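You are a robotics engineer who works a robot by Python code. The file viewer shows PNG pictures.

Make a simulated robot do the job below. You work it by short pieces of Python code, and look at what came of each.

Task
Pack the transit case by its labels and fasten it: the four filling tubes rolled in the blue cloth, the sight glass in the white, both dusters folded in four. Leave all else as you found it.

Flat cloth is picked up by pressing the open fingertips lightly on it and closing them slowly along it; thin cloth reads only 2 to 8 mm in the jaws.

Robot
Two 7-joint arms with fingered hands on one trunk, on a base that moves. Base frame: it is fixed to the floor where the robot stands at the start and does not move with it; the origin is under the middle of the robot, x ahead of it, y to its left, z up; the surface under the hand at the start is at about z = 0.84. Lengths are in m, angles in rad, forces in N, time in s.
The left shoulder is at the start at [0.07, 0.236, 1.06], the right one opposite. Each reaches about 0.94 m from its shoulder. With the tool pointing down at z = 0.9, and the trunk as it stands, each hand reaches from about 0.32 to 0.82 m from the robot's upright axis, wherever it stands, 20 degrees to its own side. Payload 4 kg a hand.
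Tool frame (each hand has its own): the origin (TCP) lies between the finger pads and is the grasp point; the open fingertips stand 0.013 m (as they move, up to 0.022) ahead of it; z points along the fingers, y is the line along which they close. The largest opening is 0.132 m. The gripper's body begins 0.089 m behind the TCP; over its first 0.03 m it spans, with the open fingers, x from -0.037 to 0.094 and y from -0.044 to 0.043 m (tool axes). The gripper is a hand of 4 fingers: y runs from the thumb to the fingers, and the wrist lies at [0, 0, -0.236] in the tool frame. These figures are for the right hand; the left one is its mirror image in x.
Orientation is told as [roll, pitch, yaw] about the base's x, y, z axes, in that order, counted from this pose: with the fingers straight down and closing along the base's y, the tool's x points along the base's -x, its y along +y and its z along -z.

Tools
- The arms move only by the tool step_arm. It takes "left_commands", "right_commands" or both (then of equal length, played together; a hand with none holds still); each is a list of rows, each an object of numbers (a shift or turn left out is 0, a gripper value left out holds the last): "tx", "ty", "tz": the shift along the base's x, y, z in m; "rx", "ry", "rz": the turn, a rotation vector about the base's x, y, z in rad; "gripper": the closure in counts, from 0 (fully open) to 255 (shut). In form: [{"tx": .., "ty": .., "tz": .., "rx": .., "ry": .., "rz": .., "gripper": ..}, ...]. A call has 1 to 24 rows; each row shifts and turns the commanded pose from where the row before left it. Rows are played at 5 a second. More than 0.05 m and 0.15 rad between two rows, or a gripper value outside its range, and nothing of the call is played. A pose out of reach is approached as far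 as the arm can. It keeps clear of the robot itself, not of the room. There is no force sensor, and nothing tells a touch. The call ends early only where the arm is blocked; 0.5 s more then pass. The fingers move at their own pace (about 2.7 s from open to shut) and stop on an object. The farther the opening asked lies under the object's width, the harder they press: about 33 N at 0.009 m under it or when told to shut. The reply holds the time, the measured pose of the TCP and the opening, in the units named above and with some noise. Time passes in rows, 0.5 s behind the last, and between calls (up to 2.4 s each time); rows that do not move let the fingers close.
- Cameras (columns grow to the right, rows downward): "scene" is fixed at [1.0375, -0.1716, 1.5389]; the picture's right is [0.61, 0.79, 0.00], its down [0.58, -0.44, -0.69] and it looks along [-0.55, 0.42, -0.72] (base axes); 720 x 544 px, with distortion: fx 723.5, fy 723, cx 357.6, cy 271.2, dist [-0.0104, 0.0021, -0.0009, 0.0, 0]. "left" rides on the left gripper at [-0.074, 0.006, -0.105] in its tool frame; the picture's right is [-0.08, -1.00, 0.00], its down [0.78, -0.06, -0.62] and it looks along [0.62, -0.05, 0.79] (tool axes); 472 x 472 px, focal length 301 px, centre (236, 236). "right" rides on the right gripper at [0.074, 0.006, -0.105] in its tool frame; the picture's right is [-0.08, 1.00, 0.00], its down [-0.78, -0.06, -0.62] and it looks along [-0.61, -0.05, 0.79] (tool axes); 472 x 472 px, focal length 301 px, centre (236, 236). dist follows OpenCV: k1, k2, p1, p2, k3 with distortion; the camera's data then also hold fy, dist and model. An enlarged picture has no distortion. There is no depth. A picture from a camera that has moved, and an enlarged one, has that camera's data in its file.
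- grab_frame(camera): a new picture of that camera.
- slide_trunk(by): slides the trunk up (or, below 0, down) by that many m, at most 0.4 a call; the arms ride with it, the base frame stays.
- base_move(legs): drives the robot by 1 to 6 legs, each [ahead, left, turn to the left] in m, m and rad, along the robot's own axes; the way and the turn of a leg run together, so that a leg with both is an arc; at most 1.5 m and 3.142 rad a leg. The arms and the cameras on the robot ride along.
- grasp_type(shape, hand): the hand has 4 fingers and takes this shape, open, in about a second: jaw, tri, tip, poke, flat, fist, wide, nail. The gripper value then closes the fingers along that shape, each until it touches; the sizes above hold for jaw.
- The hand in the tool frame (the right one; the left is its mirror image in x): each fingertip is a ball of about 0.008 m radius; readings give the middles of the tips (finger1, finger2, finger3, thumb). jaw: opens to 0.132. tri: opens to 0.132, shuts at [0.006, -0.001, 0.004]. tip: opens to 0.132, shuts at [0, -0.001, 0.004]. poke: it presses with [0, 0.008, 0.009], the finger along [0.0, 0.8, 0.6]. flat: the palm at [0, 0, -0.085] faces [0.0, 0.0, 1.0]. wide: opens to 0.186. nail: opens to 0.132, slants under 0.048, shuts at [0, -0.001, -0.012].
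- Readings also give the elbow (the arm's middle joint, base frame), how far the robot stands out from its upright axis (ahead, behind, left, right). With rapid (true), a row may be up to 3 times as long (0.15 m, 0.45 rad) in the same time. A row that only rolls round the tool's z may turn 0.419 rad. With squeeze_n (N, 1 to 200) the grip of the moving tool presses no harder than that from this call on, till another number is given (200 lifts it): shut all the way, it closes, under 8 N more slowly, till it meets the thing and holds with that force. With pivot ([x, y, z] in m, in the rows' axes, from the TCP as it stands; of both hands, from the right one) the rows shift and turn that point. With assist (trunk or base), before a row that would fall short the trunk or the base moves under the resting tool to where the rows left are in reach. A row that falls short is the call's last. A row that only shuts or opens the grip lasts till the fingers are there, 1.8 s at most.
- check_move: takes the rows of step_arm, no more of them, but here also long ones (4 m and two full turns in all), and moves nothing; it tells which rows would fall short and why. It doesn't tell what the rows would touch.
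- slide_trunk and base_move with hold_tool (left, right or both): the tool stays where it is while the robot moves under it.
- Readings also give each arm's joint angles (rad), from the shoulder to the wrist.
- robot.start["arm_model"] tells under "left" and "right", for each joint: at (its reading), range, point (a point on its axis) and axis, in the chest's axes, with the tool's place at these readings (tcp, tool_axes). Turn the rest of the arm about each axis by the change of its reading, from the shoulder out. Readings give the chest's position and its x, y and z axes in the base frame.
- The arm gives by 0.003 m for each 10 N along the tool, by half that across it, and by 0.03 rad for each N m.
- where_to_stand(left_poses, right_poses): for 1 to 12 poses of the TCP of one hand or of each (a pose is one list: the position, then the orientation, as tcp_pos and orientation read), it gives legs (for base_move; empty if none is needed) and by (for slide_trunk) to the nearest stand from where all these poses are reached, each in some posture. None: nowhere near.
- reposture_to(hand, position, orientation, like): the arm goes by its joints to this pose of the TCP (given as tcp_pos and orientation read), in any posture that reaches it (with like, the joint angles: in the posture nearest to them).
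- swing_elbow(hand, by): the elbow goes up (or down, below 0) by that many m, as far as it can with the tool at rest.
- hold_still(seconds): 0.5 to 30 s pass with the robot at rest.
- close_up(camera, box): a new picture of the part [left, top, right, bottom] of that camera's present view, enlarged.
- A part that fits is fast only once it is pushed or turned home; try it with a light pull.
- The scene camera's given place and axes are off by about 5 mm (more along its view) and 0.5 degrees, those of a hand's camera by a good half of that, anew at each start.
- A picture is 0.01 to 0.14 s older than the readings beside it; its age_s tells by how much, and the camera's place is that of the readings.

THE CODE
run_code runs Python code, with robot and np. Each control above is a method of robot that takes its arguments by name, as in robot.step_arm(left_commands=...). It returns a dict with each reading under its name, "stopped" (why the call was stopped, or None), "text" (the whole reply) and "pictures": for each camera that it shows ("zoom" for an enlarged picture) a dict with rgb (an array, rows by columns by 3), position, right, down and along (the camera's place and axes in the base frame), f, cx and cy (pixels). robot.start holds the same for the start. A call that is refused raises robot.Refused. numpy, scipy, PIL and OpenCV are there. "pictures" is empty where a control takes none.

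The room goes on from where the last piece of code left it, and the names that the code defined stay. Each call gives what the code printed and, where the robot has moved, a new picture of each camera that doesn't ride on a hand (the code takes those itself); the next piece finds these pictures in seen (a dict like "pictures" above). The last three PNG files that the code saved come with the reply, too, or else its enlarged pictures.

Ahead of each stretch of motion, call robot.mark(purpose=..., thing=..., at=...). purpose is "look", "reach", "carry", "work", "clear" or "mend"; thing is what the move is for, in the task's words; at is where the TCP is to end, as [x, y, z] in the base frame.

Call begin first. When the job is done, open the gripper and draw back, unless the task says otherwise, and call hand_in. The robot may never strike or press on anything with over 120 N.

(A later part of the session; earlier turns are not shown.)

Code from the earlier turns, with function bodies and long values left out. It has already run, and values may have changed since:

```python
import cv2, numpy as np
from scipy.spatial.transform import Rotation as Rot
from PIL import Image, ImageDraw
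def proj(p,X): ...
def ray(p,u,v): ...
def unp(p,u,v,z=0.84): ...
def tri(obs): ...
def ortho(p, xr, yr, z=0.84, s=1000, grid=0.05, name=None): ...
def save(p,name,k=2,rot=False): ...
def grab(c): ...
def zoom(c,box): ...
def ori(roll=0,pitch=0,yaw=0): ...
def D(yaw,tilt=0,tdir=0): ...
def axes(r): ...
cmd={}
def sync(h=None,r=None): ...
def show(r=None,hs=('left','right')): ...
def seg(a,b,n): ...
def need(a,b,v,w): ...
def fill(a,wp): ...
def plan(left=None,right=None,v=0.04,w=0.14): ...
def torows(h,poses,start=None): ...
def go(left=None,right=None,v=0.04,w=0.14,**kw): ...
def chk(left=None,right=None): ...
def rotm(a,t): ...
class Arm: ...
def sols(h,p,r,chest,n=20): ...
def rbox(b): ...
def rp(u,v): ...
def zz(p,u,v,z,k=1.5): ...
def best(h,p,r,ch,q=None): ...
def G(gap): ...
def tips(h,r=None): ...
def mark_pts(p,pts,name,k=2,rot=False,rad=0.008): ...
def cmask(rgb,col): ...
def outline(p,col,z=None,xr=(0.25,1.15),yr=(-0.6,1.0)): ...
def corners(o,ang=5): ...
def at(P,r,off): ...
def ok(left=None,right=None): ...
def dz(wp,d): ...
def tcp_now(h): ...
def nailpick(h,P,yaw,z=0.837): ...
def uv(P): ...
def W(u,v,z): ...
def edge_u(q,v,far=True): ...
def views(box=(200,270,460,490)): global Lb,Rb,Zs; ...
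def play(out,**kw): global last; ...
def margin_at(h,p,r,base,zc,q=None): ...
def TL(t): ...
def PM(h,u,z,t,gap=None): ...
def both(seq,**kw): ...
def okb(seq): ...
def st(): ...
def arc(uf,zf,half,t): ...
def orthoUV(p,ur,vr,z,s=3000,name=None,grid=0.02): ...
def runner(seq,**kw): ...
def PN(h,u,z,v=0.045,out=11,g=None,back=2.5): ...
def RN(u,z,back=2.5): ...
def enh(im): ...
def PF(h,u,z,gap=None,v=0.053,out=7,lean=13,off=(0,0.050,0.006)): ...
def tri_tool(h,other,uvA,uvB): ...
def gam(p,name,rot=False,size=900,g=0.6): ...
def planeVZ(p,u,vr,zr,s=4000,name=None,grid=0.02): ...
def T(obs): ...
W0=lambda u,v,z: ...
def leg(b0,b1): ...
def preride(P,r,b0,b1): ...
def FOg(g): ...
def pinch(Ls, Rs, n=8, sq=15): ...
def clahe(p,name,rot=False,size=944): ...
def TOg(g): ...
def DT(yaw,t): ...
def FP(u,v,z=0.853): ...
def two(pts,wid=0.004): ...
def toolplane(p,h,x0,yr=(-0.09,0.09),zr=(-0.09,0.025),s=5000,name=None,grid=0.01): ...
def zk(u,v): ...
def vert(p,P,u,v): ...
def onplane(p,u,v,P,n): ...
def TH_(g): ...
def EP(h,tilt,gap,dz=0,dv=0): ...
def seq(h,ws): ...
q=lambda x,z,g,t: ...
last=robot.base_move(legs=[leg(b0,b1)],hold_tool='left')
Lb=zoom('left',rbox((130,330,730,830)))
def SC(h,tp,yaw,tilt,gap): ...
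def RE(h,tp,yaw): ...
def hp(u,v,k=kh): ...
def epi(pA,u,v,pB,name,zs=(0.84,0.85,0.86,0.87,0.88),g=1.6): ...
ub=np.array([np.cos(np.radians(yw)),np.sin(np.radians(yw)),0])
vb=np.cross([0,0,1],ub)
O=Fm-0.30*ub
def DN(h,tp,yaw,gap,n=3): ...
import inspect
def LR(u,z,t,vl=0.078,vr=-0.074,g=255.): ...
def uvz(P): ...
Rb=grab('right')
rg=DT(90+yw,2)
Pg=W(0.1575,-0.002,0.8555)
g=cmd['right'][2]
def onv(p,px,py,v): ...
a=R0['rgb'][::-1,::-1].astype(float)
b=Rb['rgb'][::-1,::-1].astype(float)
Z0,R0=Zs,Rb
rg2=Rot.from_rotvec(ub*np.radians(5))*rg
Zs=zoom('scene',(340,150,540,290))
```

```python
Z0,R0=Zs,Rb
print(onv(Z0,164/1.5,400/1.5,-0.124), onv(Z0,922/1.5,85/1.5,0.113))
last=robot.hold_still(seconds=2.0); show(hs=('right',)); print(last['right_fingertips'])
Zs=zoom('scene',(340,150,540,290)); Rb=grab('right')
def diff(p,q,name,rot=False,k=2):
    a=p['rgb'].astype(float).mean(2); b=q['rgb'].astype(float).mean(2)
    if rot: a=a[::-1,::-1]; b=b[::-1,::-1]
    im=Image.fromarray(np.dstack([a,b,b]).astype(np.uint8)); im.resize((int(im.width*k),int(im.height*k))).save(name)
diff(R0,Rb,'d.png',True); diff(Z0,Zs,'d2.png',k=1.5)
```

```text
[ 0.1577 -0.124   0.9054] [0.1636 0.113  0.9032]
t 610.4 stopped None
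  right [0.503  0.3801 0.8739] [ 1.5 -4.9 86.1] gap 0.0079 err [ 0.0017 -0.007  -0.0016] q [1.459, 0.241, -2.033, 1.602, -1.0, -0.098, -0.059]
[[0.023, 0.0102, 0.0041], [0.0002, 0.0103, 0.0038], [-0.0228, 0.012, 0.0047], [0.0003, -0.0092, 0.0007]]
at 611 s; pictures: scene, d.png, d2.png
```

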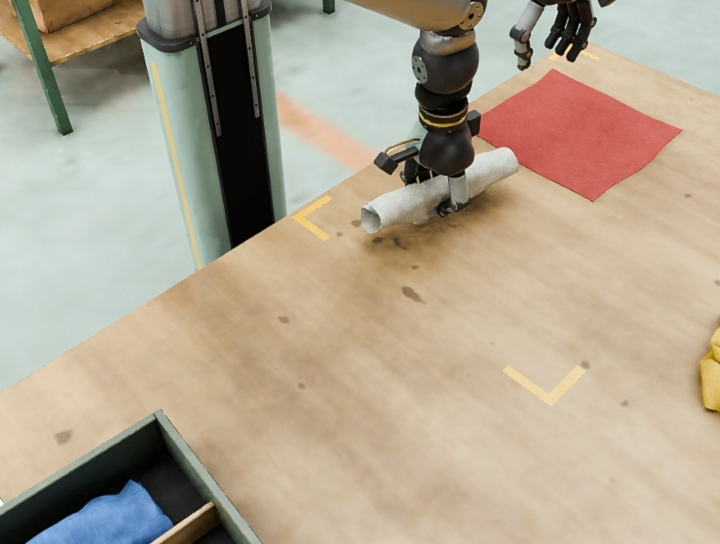

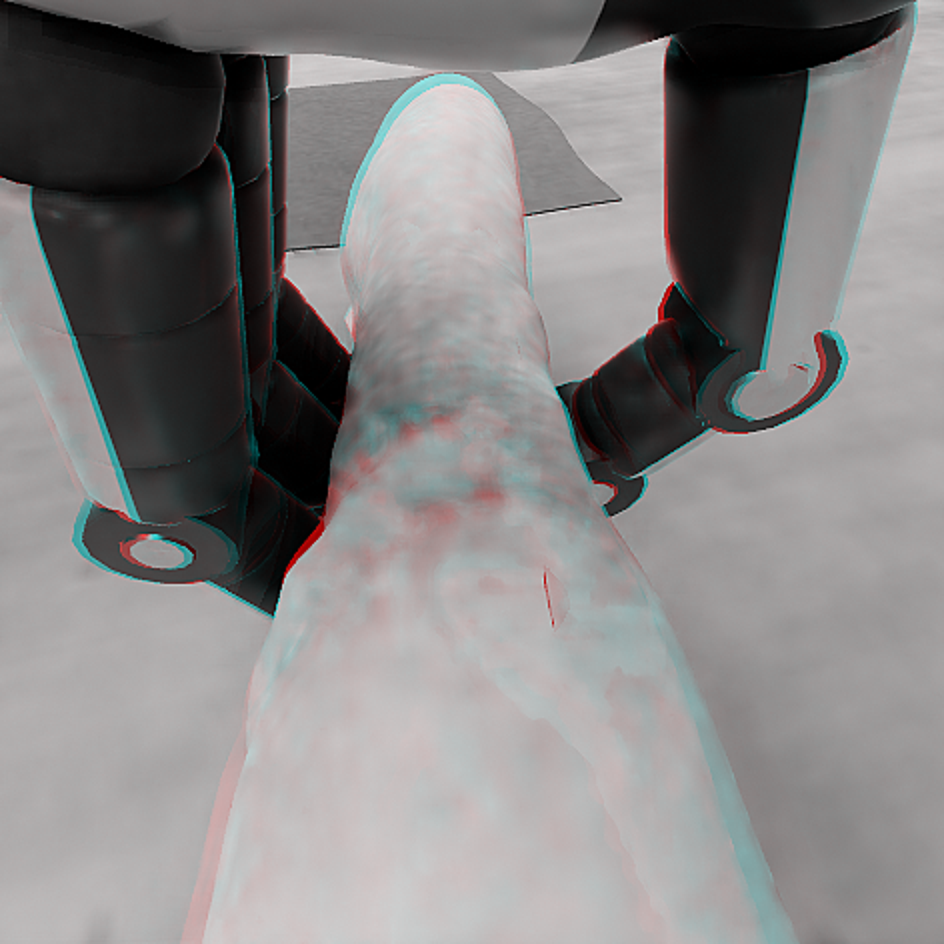

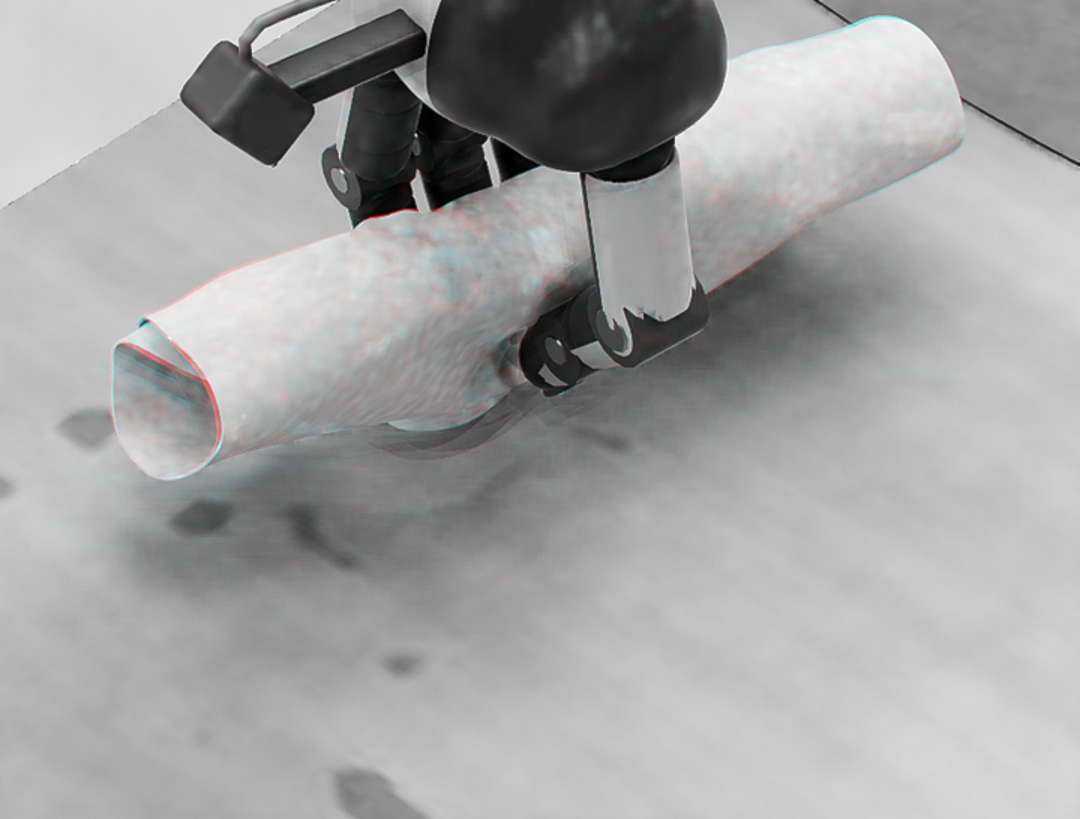

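```python
from scipy.spatial.transform import Slerp
def smooth(h,wps,n):
    """eased motion through waypoints (pos,rot,grip); n rows"""
    pts=[list(cmd[h])]+[list(w) for w in wps]
    P=np.array([p[0] for p in pts]); Rs_=Rot.concatenate([p[1] for p in pts]); Gs=np.array([p[2] for p in pts])
    d=np.maximum(np.linalg.norm(np.diff(P,axis=0),axis=1),(Rs_[1:]*Rs_[:-1].inv()).magnitude()/3)+1e-6
    s=np.r_[0,np.cumsum(d)]/d.sum(); t=np.arange(1,n+1)/n; e=np.clip(t-np.sin(2*np.pi*t)/(2*np.pi)*0.7,0,1)
    from scipy.interpolate import PchipInterpolator as PI
    Pp=PI(s,P)(e); Rr=Slerp(s,Rs_)(np.clip(e,0,s[-1])); Gg=np.interp(e,s,Gs)
    return [[Pp[i],Rr[i],float(Gg[i])] for i in range(n)]
b0=np.array(last['robot x, y, heading']); b1=np.array([0.17,0.03,0.0])
ub2=Rot.from_euler('z',np.radians(2.5)).apply([1,0,0])
rbay=Rot.from_rotvec(ub2*np.radians(4.5))*DT(92.5,1)
Pp,rp_=preride([0.762,-0.262,0.965],rbay,b0,b1); print(Pp,rp_.as_euler('xyz',degrees=True))
wps=[(cmd['right'][0]+[0.02,-0.04,0.035],cmd['right'][1],255.),(Pp,rp_,255.)]
print(ok(None,wps), margin_at('right',[0.762,-0.265,0.87],rbay,b1,1.375))
robot.mark(purpose='carry',thing='sight glass rolled in the white cloth',at=[0.762,-0.265,0.875])
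play({'right':smooth('right',wps,16)}); show(hs=('right',))
R0=Rb; Zs=zoom('scene',(200,200,480,410)); Rb=grab('right'); diff(R0,Rb,'d.png',True); save(Zs,'z.png',k=1.5)
```

```text
[0.6515 0.1245 0.965 ] [ 1.     -4.5    98.0577]
Traceback (most recent call last):
  File "code234", line 16, in <module>
    print(ok(None,wps), margin_at('right',[0.762,-0.265,0.87],rbay,b1,1.375))
                        ~~~~~~~~~^^^^^^^^^^^^^^^^^^^^^^^^^^^^^^^^^^^^^^^^^^^
  File "code43", line 18, in margin_at
    return best(h,pl,Rb_.inv()*r,np.array([0,0,zc]),q)
  File "code9", line 5, in best
    q,e=A.ik(np.array(p)-ch,axes(r),q,it=40,center=0.3)
                            ~~~~^^^
  File "code3", line 9, in axes
    def axes(r): return r.as_matrix()@R0
                        ~~~~~~~~~~~~~^~~
ValueError: matmul: Input operand 1 does not have enough dimensions (has 0, gufunc core with signature (n?,k),(k,m?)->(n?,m?) requires 1)
at 612 s; pictures: scene
```

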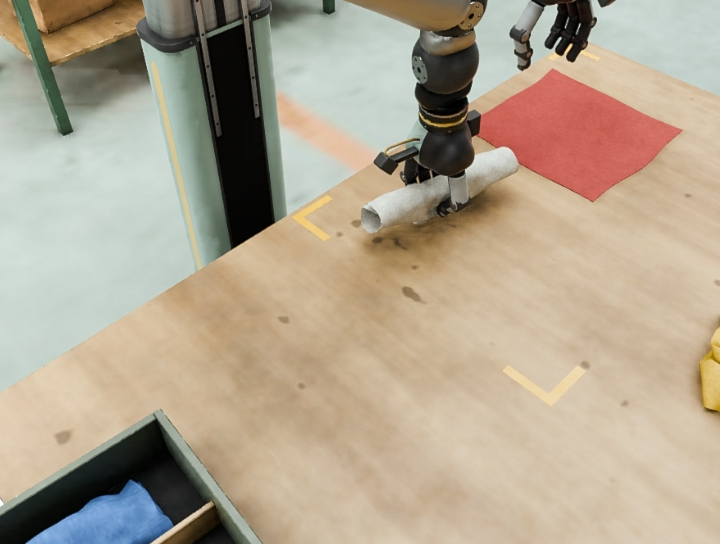

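```python
R0=np.diag([-1.,1,-1])
import types
used=set()
for k,f in list(globals().items()):
    if isinstance(f,types.FunctionType): used|={n for n in f.__code__.co_names if n in globals() and not isinstance(globals()[n],(types.FunctionType,types.ModuleType))}
print(sorted(used))
print(tips('right').round(3))
print(ok(None,wps), margin_at('right',[0.762,-0.265,0.87],rbay,b1,1.375))
```

```text
['ARM', 'CM', 'L0', 'Lb', 'NAIL', 'O', 'O_old', 'QN', 'R0', 'R0_', 'Rb', 'Rot', 'Slerp', 'VV', 'ZT', 'Zs', 'ax', 'cmd', 'eL', 'eR', 'last', 'lat', 'off', 'r_', 'rng', 'robot', 'rr', 'tl', 'tr', 'ub', 'ub_old', 'up', 'vb', 'vb_old', 'yw']
[[0.491 0.358 0.868]
 [0.493 0.381 0.87 ]
 [0.492 0.404 0.871]
 [0.512 0.379 0.873]]
True (array([ 1.3458,  0.6179, -1.8332,  1.1138, -1.1203,  0.0817, -1.093 ]), np.float64(0.3457613988501256))
at 612 s; pictures: scene
```

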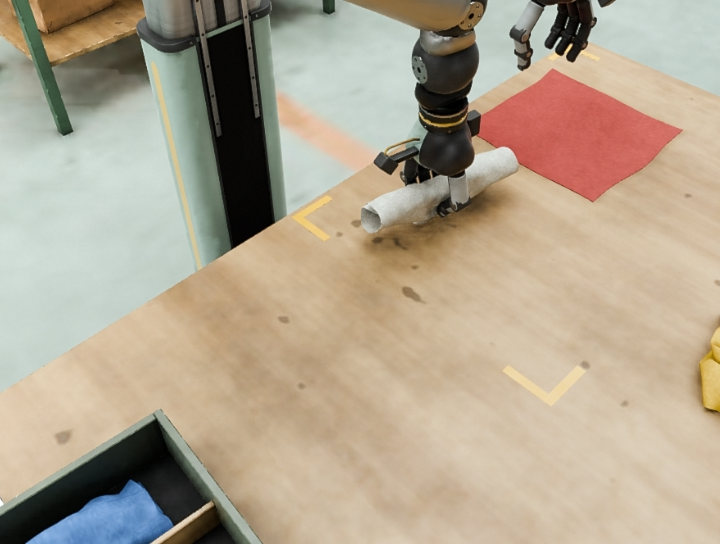

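```python
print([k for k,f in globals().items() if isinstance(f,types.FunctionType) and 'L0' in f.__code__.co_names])
robot.mark(purpose='carry',thing='sight glass rolled in the white cloth',at=[0.762,-0.265,0.875])
play({'right':smooth('right',wps,16)}); show(hs=('right',))
Rprev=Rb; Zs=zoom('scene',(200,200,480,410)); Rb=grab('right'); diff(Rprev,Rb,'d.png',True); save(Zs,'z.png',k=1.5)
```

```text
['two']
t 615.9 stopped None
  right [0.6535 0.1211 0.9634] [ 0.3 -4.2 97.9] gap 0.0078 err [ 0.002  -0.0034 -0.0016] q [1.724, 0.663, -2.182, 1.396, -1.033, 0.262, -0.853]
at 616 s; pictures: scene, d.png, z.png
```

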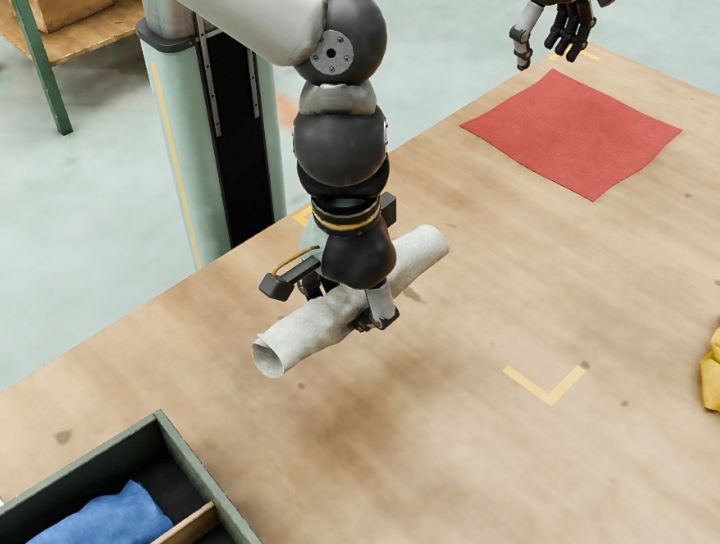

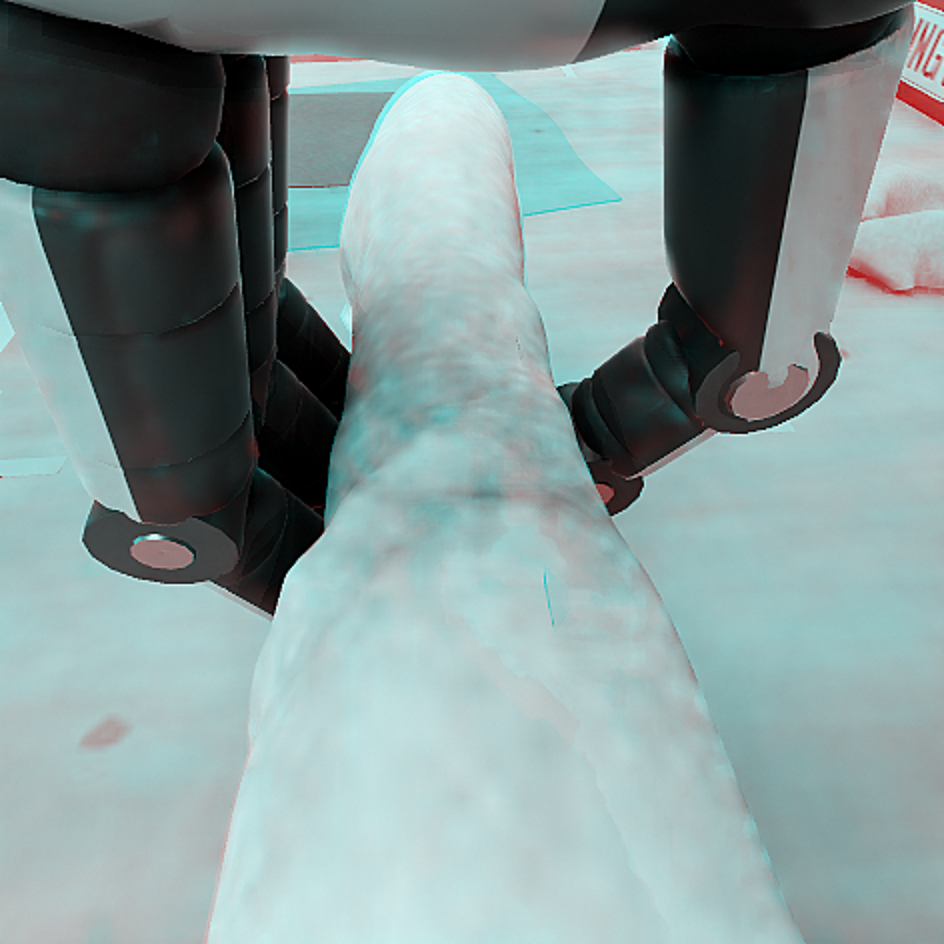

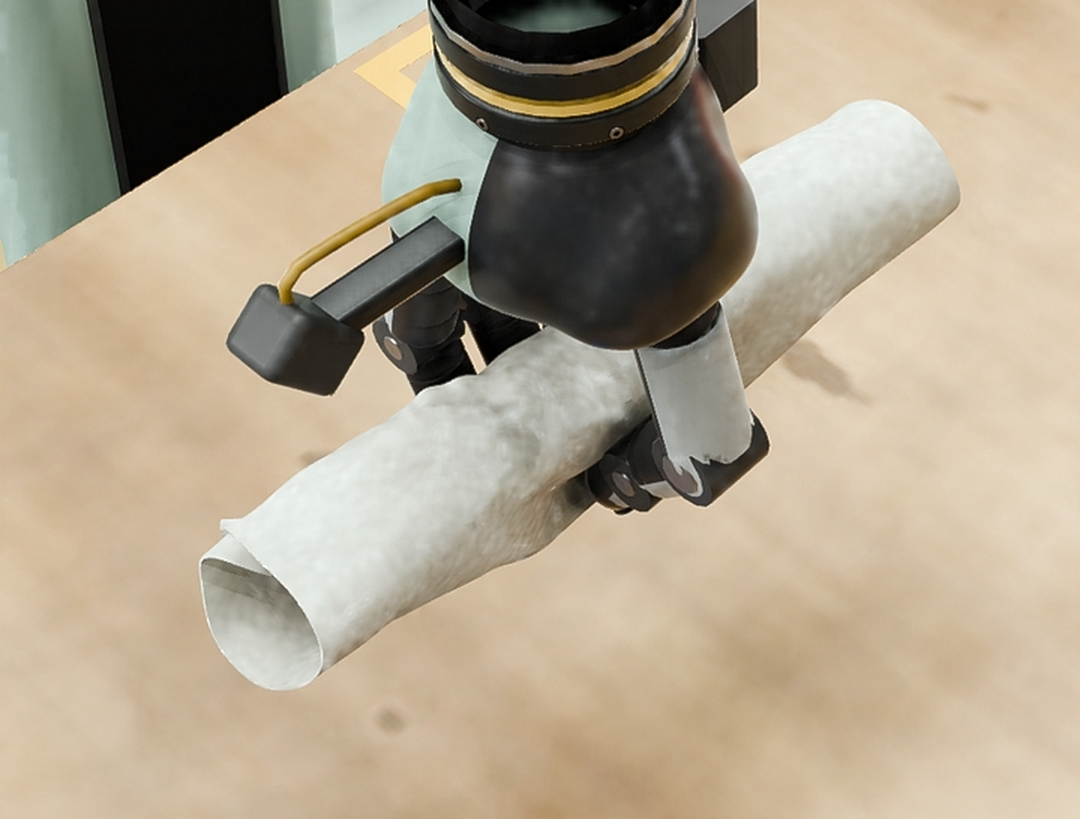

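```python
robot.mark(purpose='carry',thing='sight glass rolled in the white cloth',at=[0.762,-0.262,0.965])
last=robot.base_move(legs=[leg(b0,b1)]); sync('left'); sync('right'); cmd['right'][2]=255.
show(); print(last['robot x, y, heading'],last['chest position'],cmd['right'][2],cmd['left'][2])
Rprev=Rb; Rb=grab('right'); diff(Rprev,Rb,'d.png',True); save(Rb,'r.png',rot=True)
ortho(Rb,(0.66,0.86),(-0.36,-0.04),0.882,3000,0.02,'o.png')
```

```text
t 629.0 stopped None
  left [0.5831 0.2546 0.9887] [-0.3 -0.2 -9.8] gap 0.0557 err [0. 0. 0.] q [1.761, 0.853, -2.065, 2.122, -1.199, -0.075, -2.08]
  right [ 0.746  -0.2777  0.9643] [ 0.3 -4.8 91.8] gap 0.0078 err [0. 0. 0.] q [1.723, 0.668, -2.18, 1.393, -1.028, 0.271, -0.859]
[0.1533, 0.0189, -0.012] [0.1576, 0.0215, 1.3752] 255.0 144.88636363636363
at 629 s; pictures: scene, d.png, r.png, o.png
```

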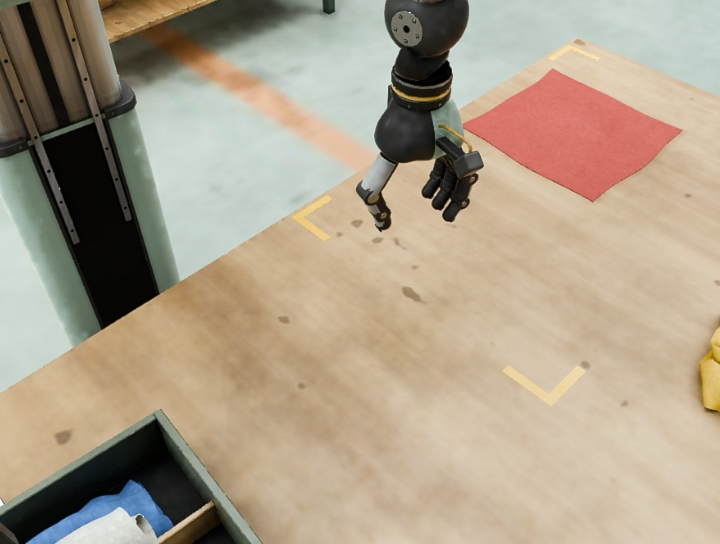

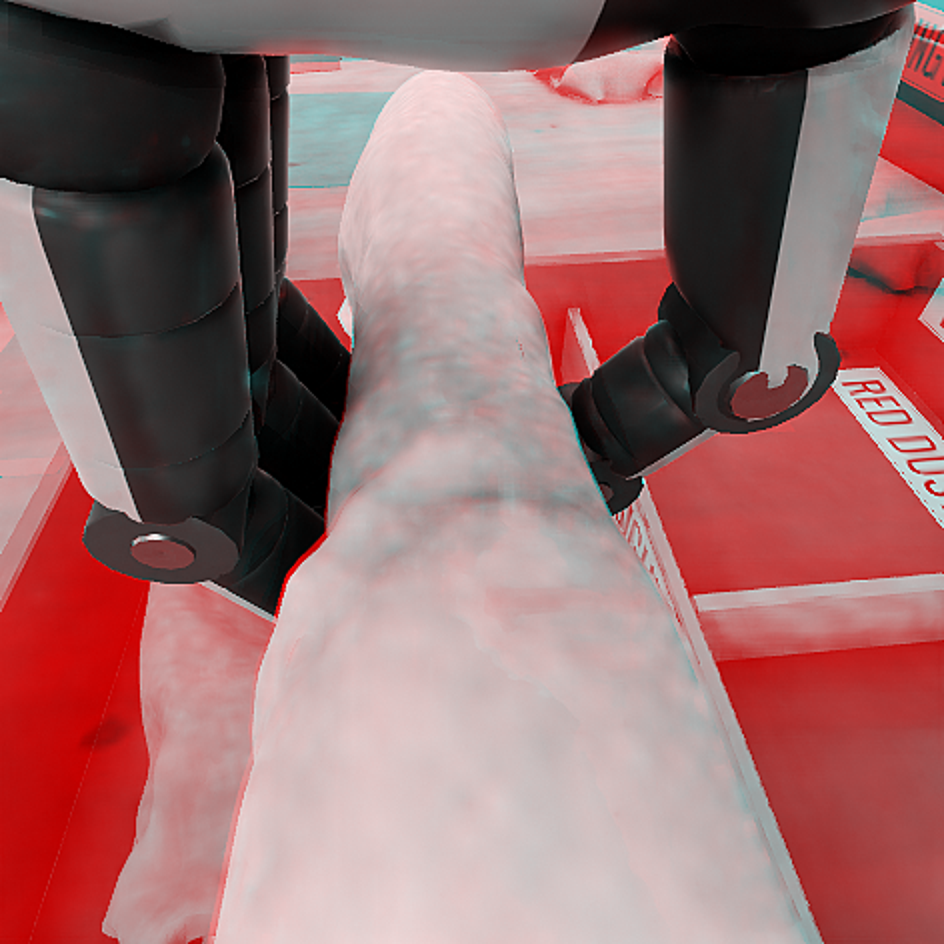

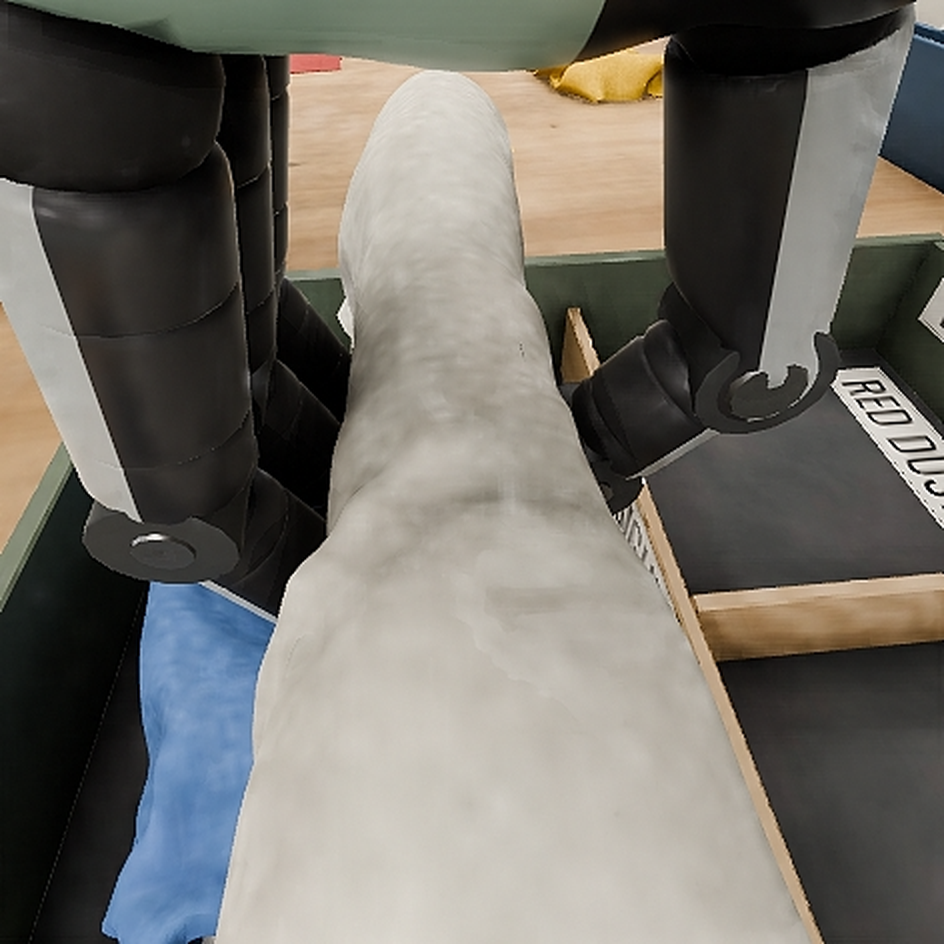

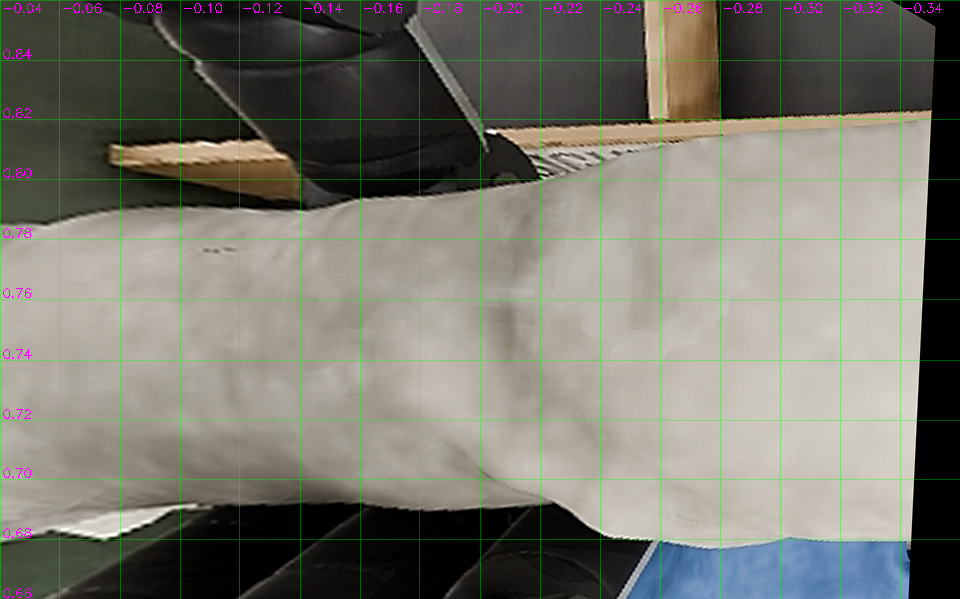

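```python
rbay=Rot.from_rotvec(ub2*np.radians(4.5))*DT(92.5,0.5)
robot.mark(purpose='carry',thing='sight glass rolled in the white cloth',at=[0.762,-0.266,0.866])
wps=[(np.array([0.762,-0.266,0.935]),rbay,255.),(np.array([0.762,-0.266,0.885]),rbay,255.)]
play({'right':smooth('right',wps,9)}); show(hs=('right',))
Zs=zoom('scene',(60,400,260,544)); Rb=grab('right'); save(Rb,'r.png',rot=True); save(Zs,'z.png',k=1.5)
ortho(Rb,(0.66,0.86),(-0.36,-0.04),0.882,3000,0.02,'o.png')
```

```text
t 631.2 stopped None
  right [ 0.7609 -0.267   0.8845] [ 0.6 -4.8 92.2] gap 0.0078 err [-0.0011 -0.001  -0.0005] q [1.543, 0.546, -2.19, 1.178, -0.918, 0.274, -0.906]
at 631 s; pictures: scene, r.png, z.png, o.png
```

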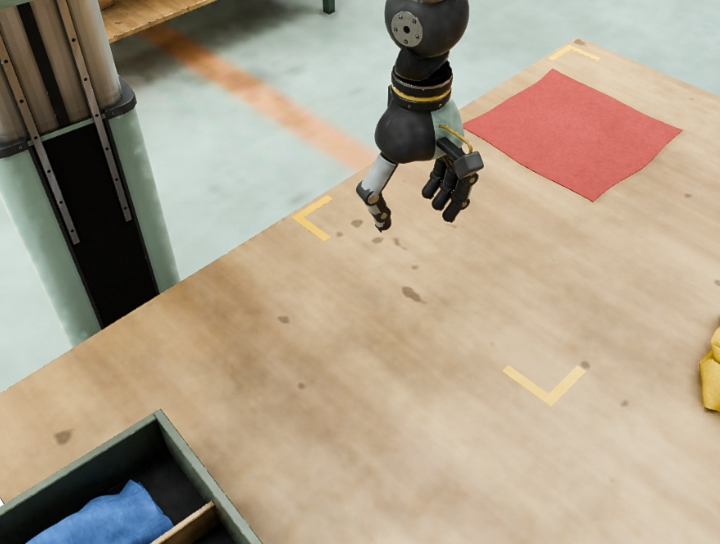

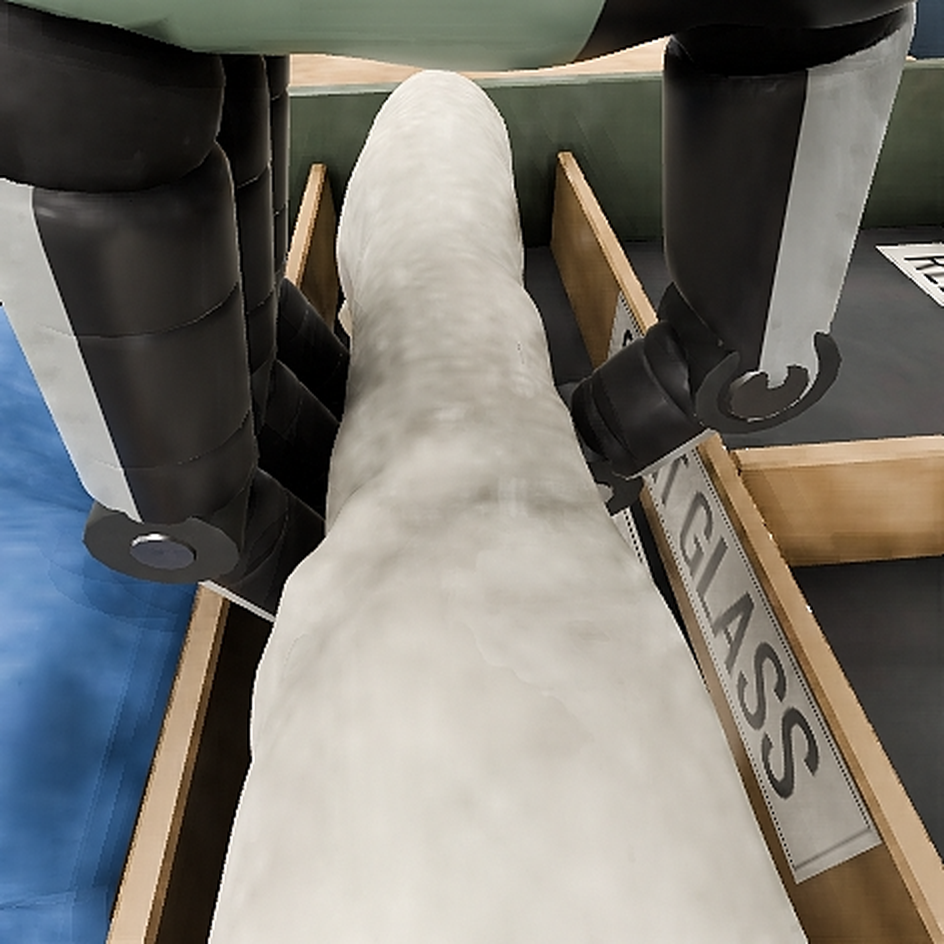

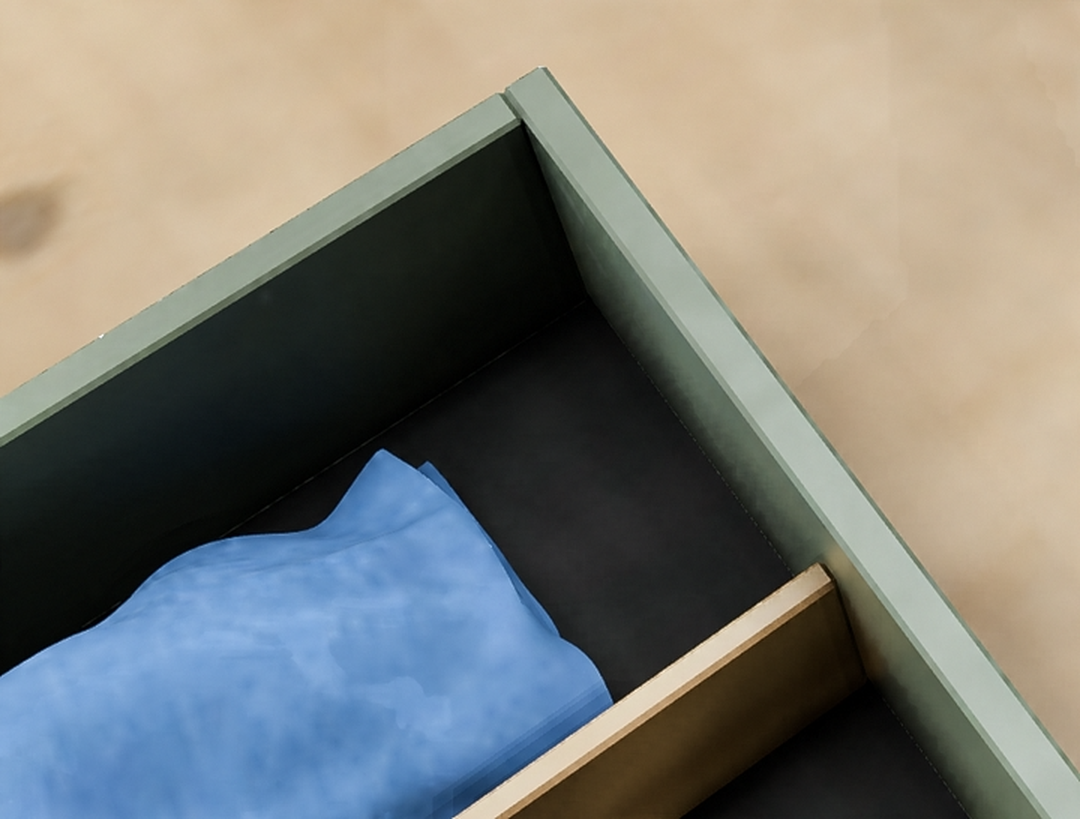

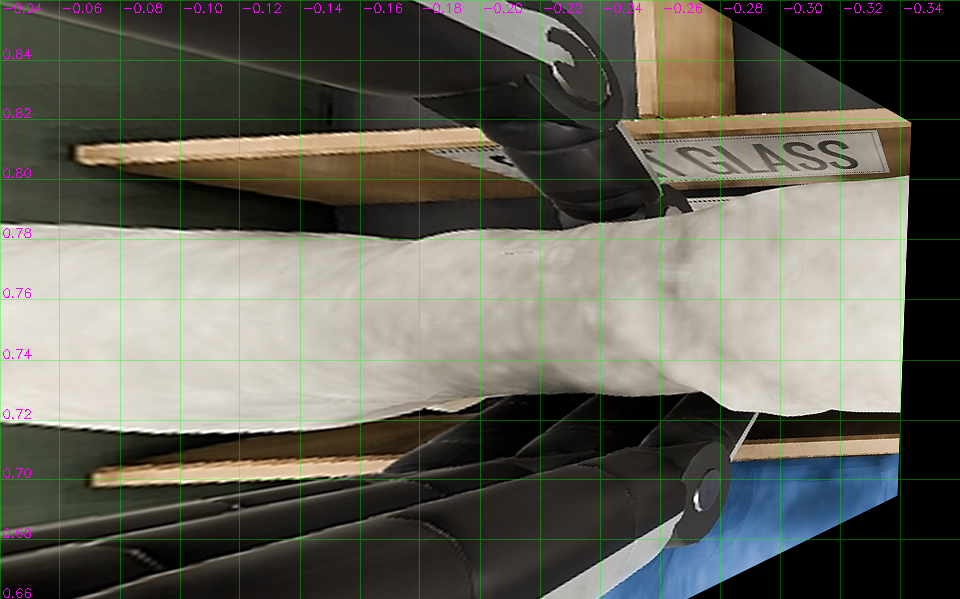

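```python
Pb=np.array([0.7632,-0.266,0.0])
rb2=Rot.from_rotvec(ub2*np.radians(3))*DT(92.5,0.5)
robot.mark(purpose='carry',thing='sight glass rolled in the white cloth',at=[0.763,-0.266,0.869])
play({'right':seq('right',[((Pb+[0,0,0.868],rbay,G(0.012)),4),((Pb+[0,0,0.868],rb2,G(0.022)),4),((Pb+[0,0,0.870],rb2,G(0.030)),5)])}); show(hs=('right',)); print(last['right_fingertips'])
Zs=zoom('scene',(60,400,260,544)); Rb=grab('right'); save(Rb,'r.png',rot=True)
```

```text
t 634.4 stopped None
  right [ 0.7642 -0.2669  0.8723] [ 0.  -3.2 92.5] gap 0.0293 err [ 0.001  -0.0009  0.0023] q [1.517, 0.518, -2.196, 1.145, -0.909, 0.251, -0.904]
[[0.023, 0.0204, 0.0056], [-0.0002, 0.0221, 0.0053], [-0.0223, 0.0219, 0.0055], [0.0008, -0.0226, 0.0034]]
at 634 s; pictures: scene, r.png
```

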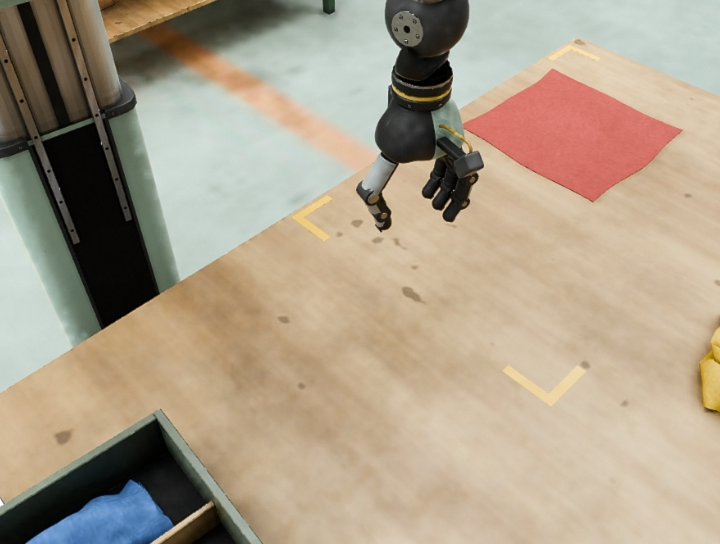

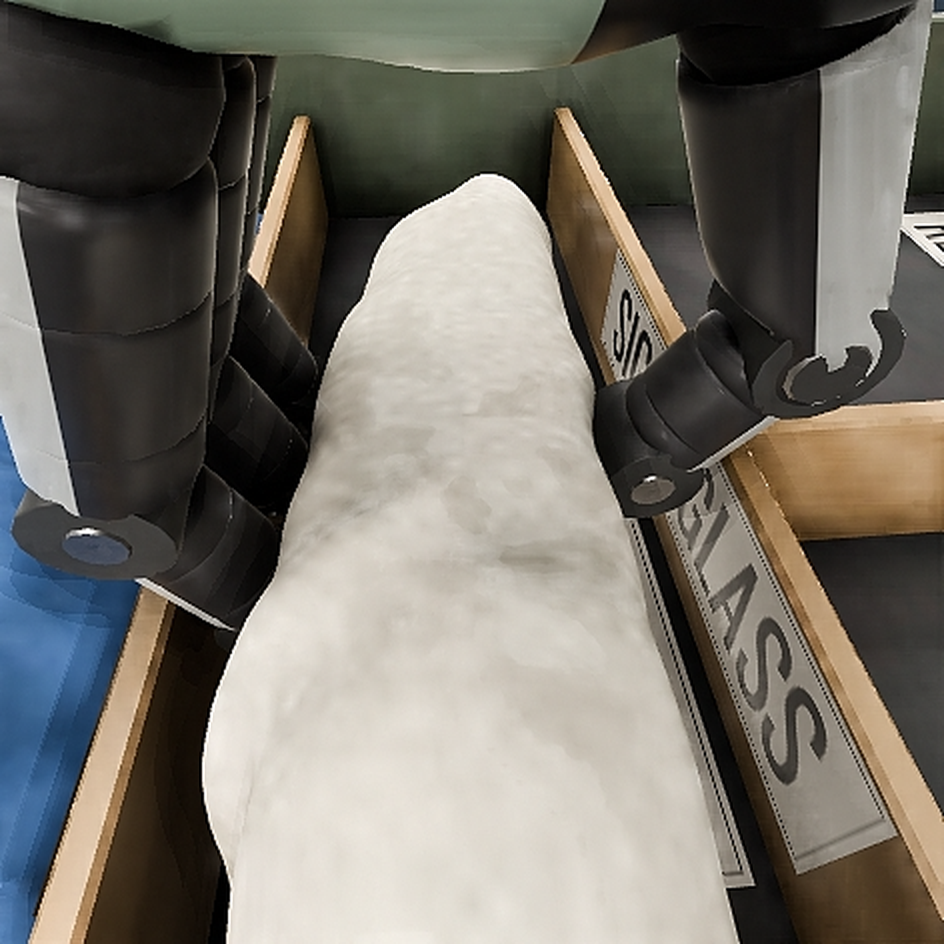

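```python
rb3=DT(92.5,0.5)
robot.mark(purpose='clear',thing='sight glass rolled in the white cloth',at=[0.763,-0.266,0.915])
play({'right':seq('right',[((Pb+[0,0,0.877],rb2,G(0.039)),4),((Pb+[0,0,0.884],rb3,G(0.048)),3),((Pb+[0,0,0.895],rb3,G(0.058)),3),((Pb+[0,0,0.915],rb3,G(0.07)),3)])}); show(hs=('right',)); print(last['right_fingertips'])
Zs=zoom('scene',(60,400,260,544)); Rb=grab('right'); save(Rb,'r.png',rot=True)
```

```text
t 638.4 stopped None
  right [ 0.7603 -0.2685  0.9139] [ 0.7 -0.1 92.5] gap 0.0711 err [-0.0029 -0.0025 -0.0011] q [1.606, 0.529, -2.19, 1.232, -1.012, 0.223, -0.867]
[[0.0227, 0.0429, 0.0049], [0.0, 0.0432, 0.0057], [-0.0232, 0.0422, 0.0052], [0.0002, -0.0463, 0.0043]]
at 638 s; pictures: scene, r.png
```

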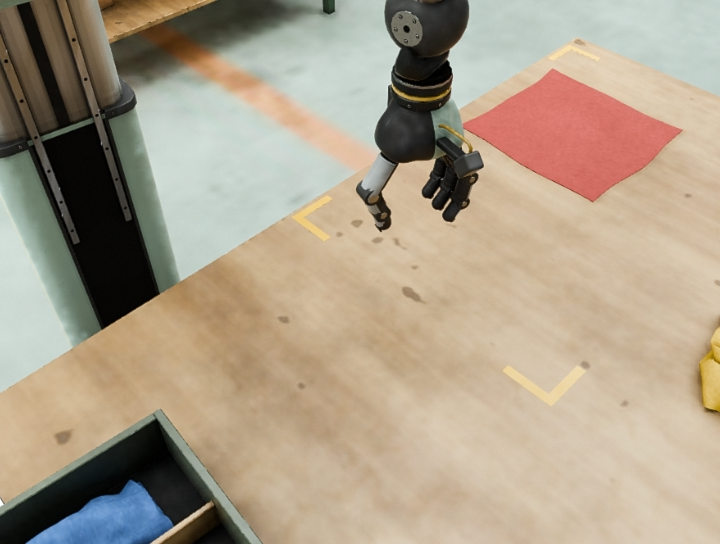

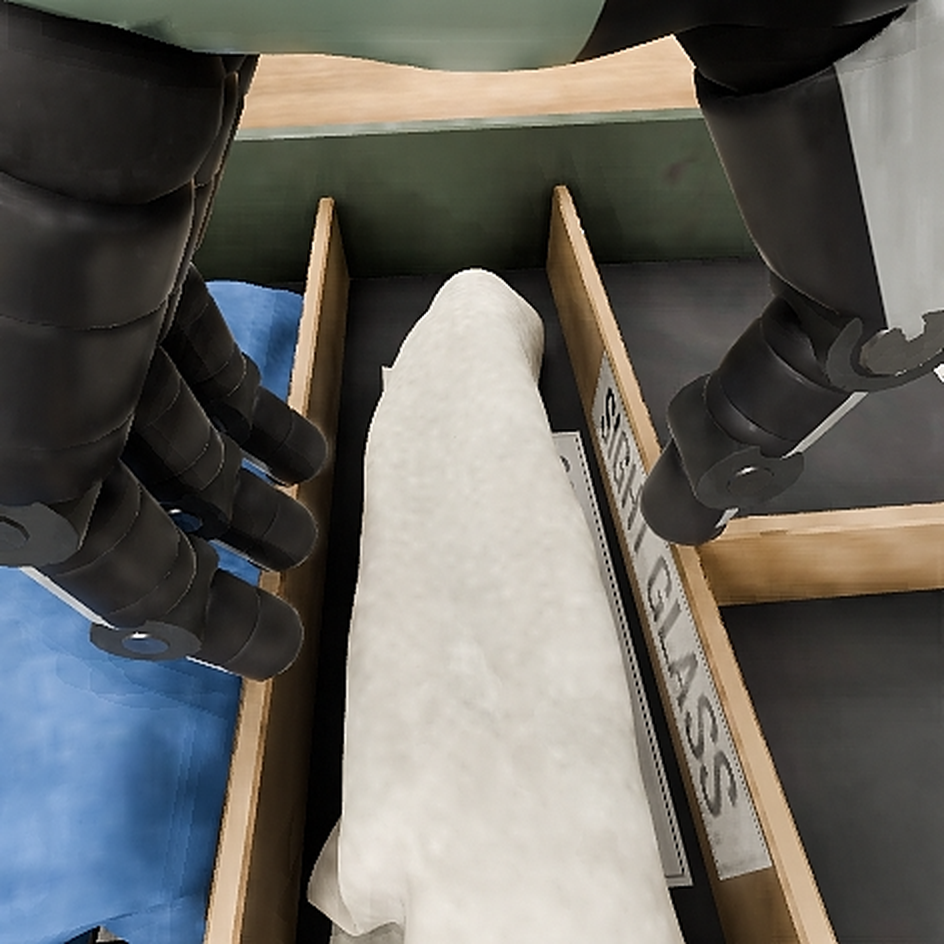

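```python
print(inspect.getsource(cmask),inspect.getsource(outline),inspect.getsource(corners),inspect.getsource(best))
Zr=zoom('scene',(450,50,690,230)); save(Zr,'z.png',k=1.5)
ortho(Zr,(0.26,0.66),(0.52,0.92),0.84,2400,0.02,'o.png')
```

```text
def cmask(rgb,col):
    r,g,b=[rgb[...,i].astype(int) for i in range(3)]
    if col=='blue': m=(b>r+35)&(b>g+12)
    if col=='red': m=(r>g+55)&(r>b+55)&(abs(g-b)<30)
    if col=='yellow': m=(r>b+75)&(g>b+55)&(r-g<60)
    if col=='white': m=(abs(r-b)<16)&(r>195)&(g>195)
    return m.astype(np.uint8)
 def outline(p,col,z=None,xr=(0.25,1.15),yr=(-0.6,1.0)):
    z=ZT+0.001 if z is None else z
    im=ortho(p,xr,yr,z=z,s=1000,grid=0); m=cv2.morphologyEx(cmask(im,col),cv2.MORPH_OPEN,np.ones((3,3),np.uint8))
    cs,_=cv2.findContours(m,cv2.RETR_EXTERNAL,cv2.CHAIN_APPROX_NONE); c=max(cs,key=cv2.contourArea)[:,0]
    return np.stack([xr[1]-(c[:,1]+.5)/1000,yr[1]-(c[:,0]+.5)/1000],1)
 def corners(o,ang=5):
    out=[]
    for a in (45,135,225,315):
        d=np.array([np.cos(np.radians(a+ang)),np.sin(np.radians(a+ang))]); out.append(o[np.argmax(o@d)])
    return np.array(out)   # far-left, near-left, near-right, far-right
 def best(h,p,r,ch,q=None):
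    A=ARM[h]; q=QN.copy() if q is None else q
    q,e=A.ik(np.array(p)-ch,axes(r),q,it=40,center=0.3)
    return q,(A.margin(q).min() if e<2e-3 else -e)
at 638 s; pictures: z.png, o.png
```

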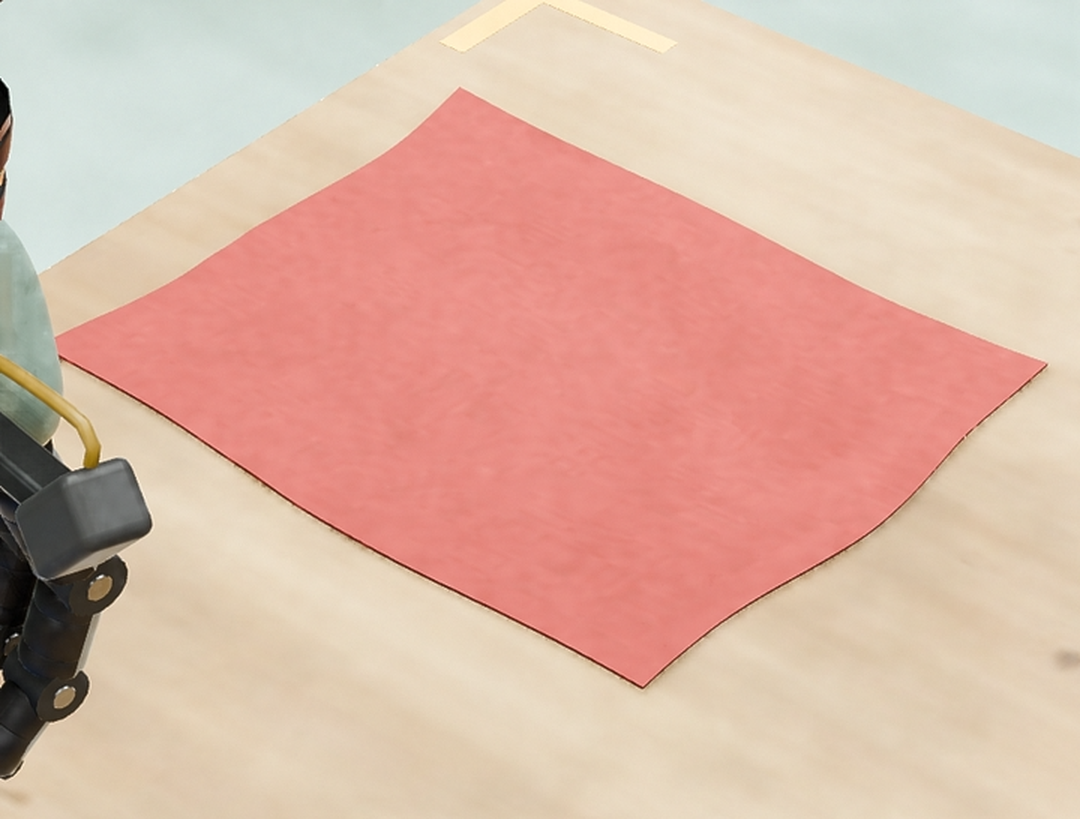

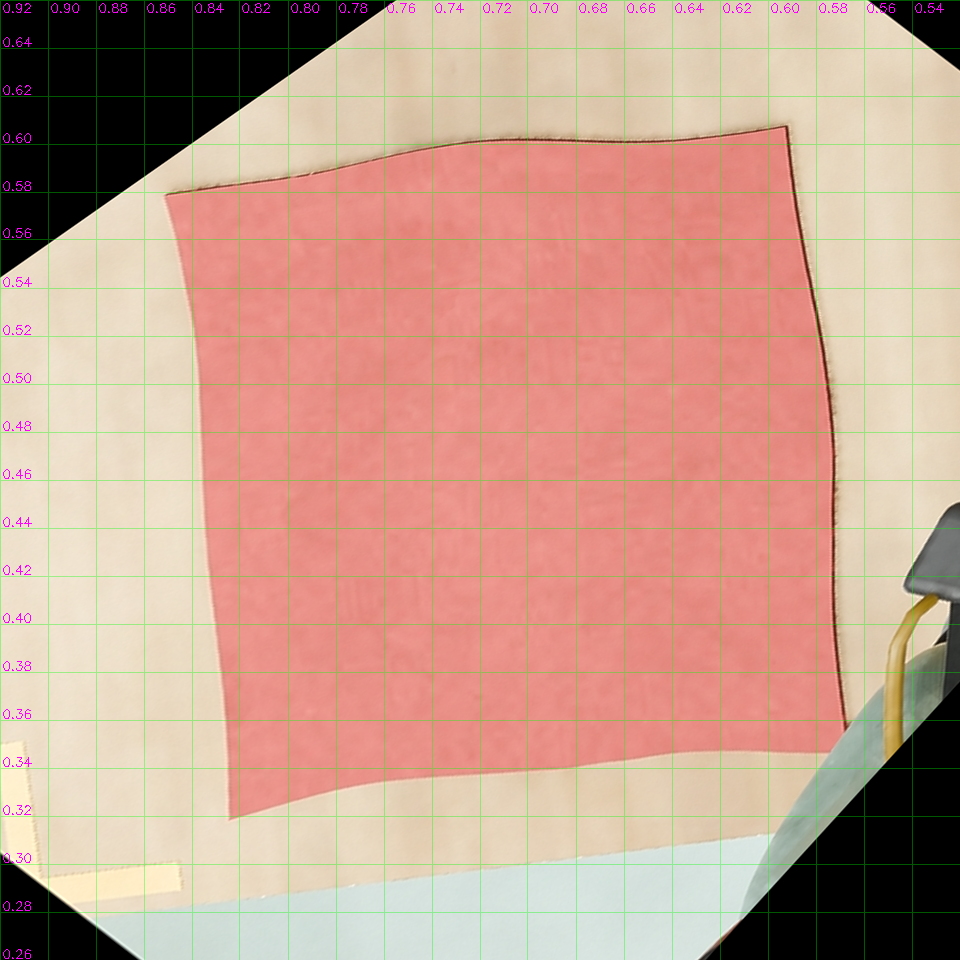

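```python
O=np.array([0.3325,0.6955,0.]); yw=5.9
ub=np.array([np.cos(np.radians(yw)),np.sin(np.radians(yw)),0]); vb=np.array([-ub[1],ub[0],0])
qL=np.array([1.485,0.077,-2.128,1.115,-0.956,0.089,-2.197]); qR=np.array([1.635,0.178,-2.375,1.388,-0.764,0.108,-1.71])
for zc in (1.30,1.34,1.375):
  for ubase in (-0.36,-0.39,-0.42,-0.45):
    b=[*W(ubase,0,0)[:2],np.radians(yw)]; row=[]
    for h,q0,sg,ya in (('left',qL,1,yw),('right',qR,-1,180+yw)):
        q=q0.copy(); ms=[]
        for u,z,t in ((0.249,0.848,0),(0.19,0.915,12),(0.13,0.935,25),(0.07,0.91,38),(0.011,0.87,48),(-0.02,0.88,40)):
            q,m=margin_at(h,W(u,sg*0.09,z),D(ya,t,yw),b,zc,q); ms.append(round(float(m),2))
        row.append(ms)
    print(zc,ubase,row)
```

```text
1.3 -0.36 [[0.32, 0.3, 0.26, 0.14, -0.04, -0.02], [0.34, 0.3, 0.26, 0.14, -0.04, -0.02]]
1.3 -0.39 [[0.33, 0.31, 0.28, 0.17, -0.02, -0.0], [0.34, 0.31, 0.28, 0.17, -0.02, -0.0]]
1.3 -0.42 [[0.33, 0.32, 0.29, 0.2, -0.01, 0.03], [0.33, 0.32, 0.29, 0.19, -0.01, 0.03]]
1.3 -0.45 [[-0.01, -0.07, -0.15, -0.23, 0.0, 0.09], [-0.01, 0.34, 0.31, 0.23, 0.0, 0.09]]
1.34 -0.36 [[0.35, 0.32, 0.27, 0.11, -0.04, -0.02], [0.37, 0.32, 0.26, 0.11, -0.04, -0.02]]
1.34 -0.39 [[0.36, 0.33, 0.29, 0.15, -0.03, -0.01], [0.38, 0.33, 0.28, 0.15, -0.03, -0.01]]
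1.34 -0.42 [[0.18, 0.35, 0.31, 0.2, 0.41, 0.3], [0.18, 0.34, 0.31, 0.2, 0.41, 0.3]]
1.34 -0.45 [[-0.02, 0.38, 0.34, 0.28, 0.46, 0.36], [-0.03, 0.38, 0.33, 0.28, 0.46, 0.36]]
1.375 -0.36 [[0.38, 0.34, 0.28, 0.09, -0.04, -0.02], [0.4, 0.34, 0.28, 0.09, -0.04, -0.02]]
1.375 -0.39 [[0.37, 0.35, 0.31, 0.15, 0.41, 0.35], [0.36, 0.35, 0.3, 0.15, 0.4, 0.35]]
1.375 -0.42 [[0.0, 0.36, 0.34, 0.34, 0.42, 0.4], [0.0, 0.36, 0.33, 0.32, 0.43, 0.4]]
1.375 -0.45 [[-0.04, 0.42, 0.38, 0.46, 0.33, 0.45], [-0.04, 0.41, 0.37, 0.44, 0.34, 0.46]]
at 638 s; pictures: none, as the robot has not moved
```

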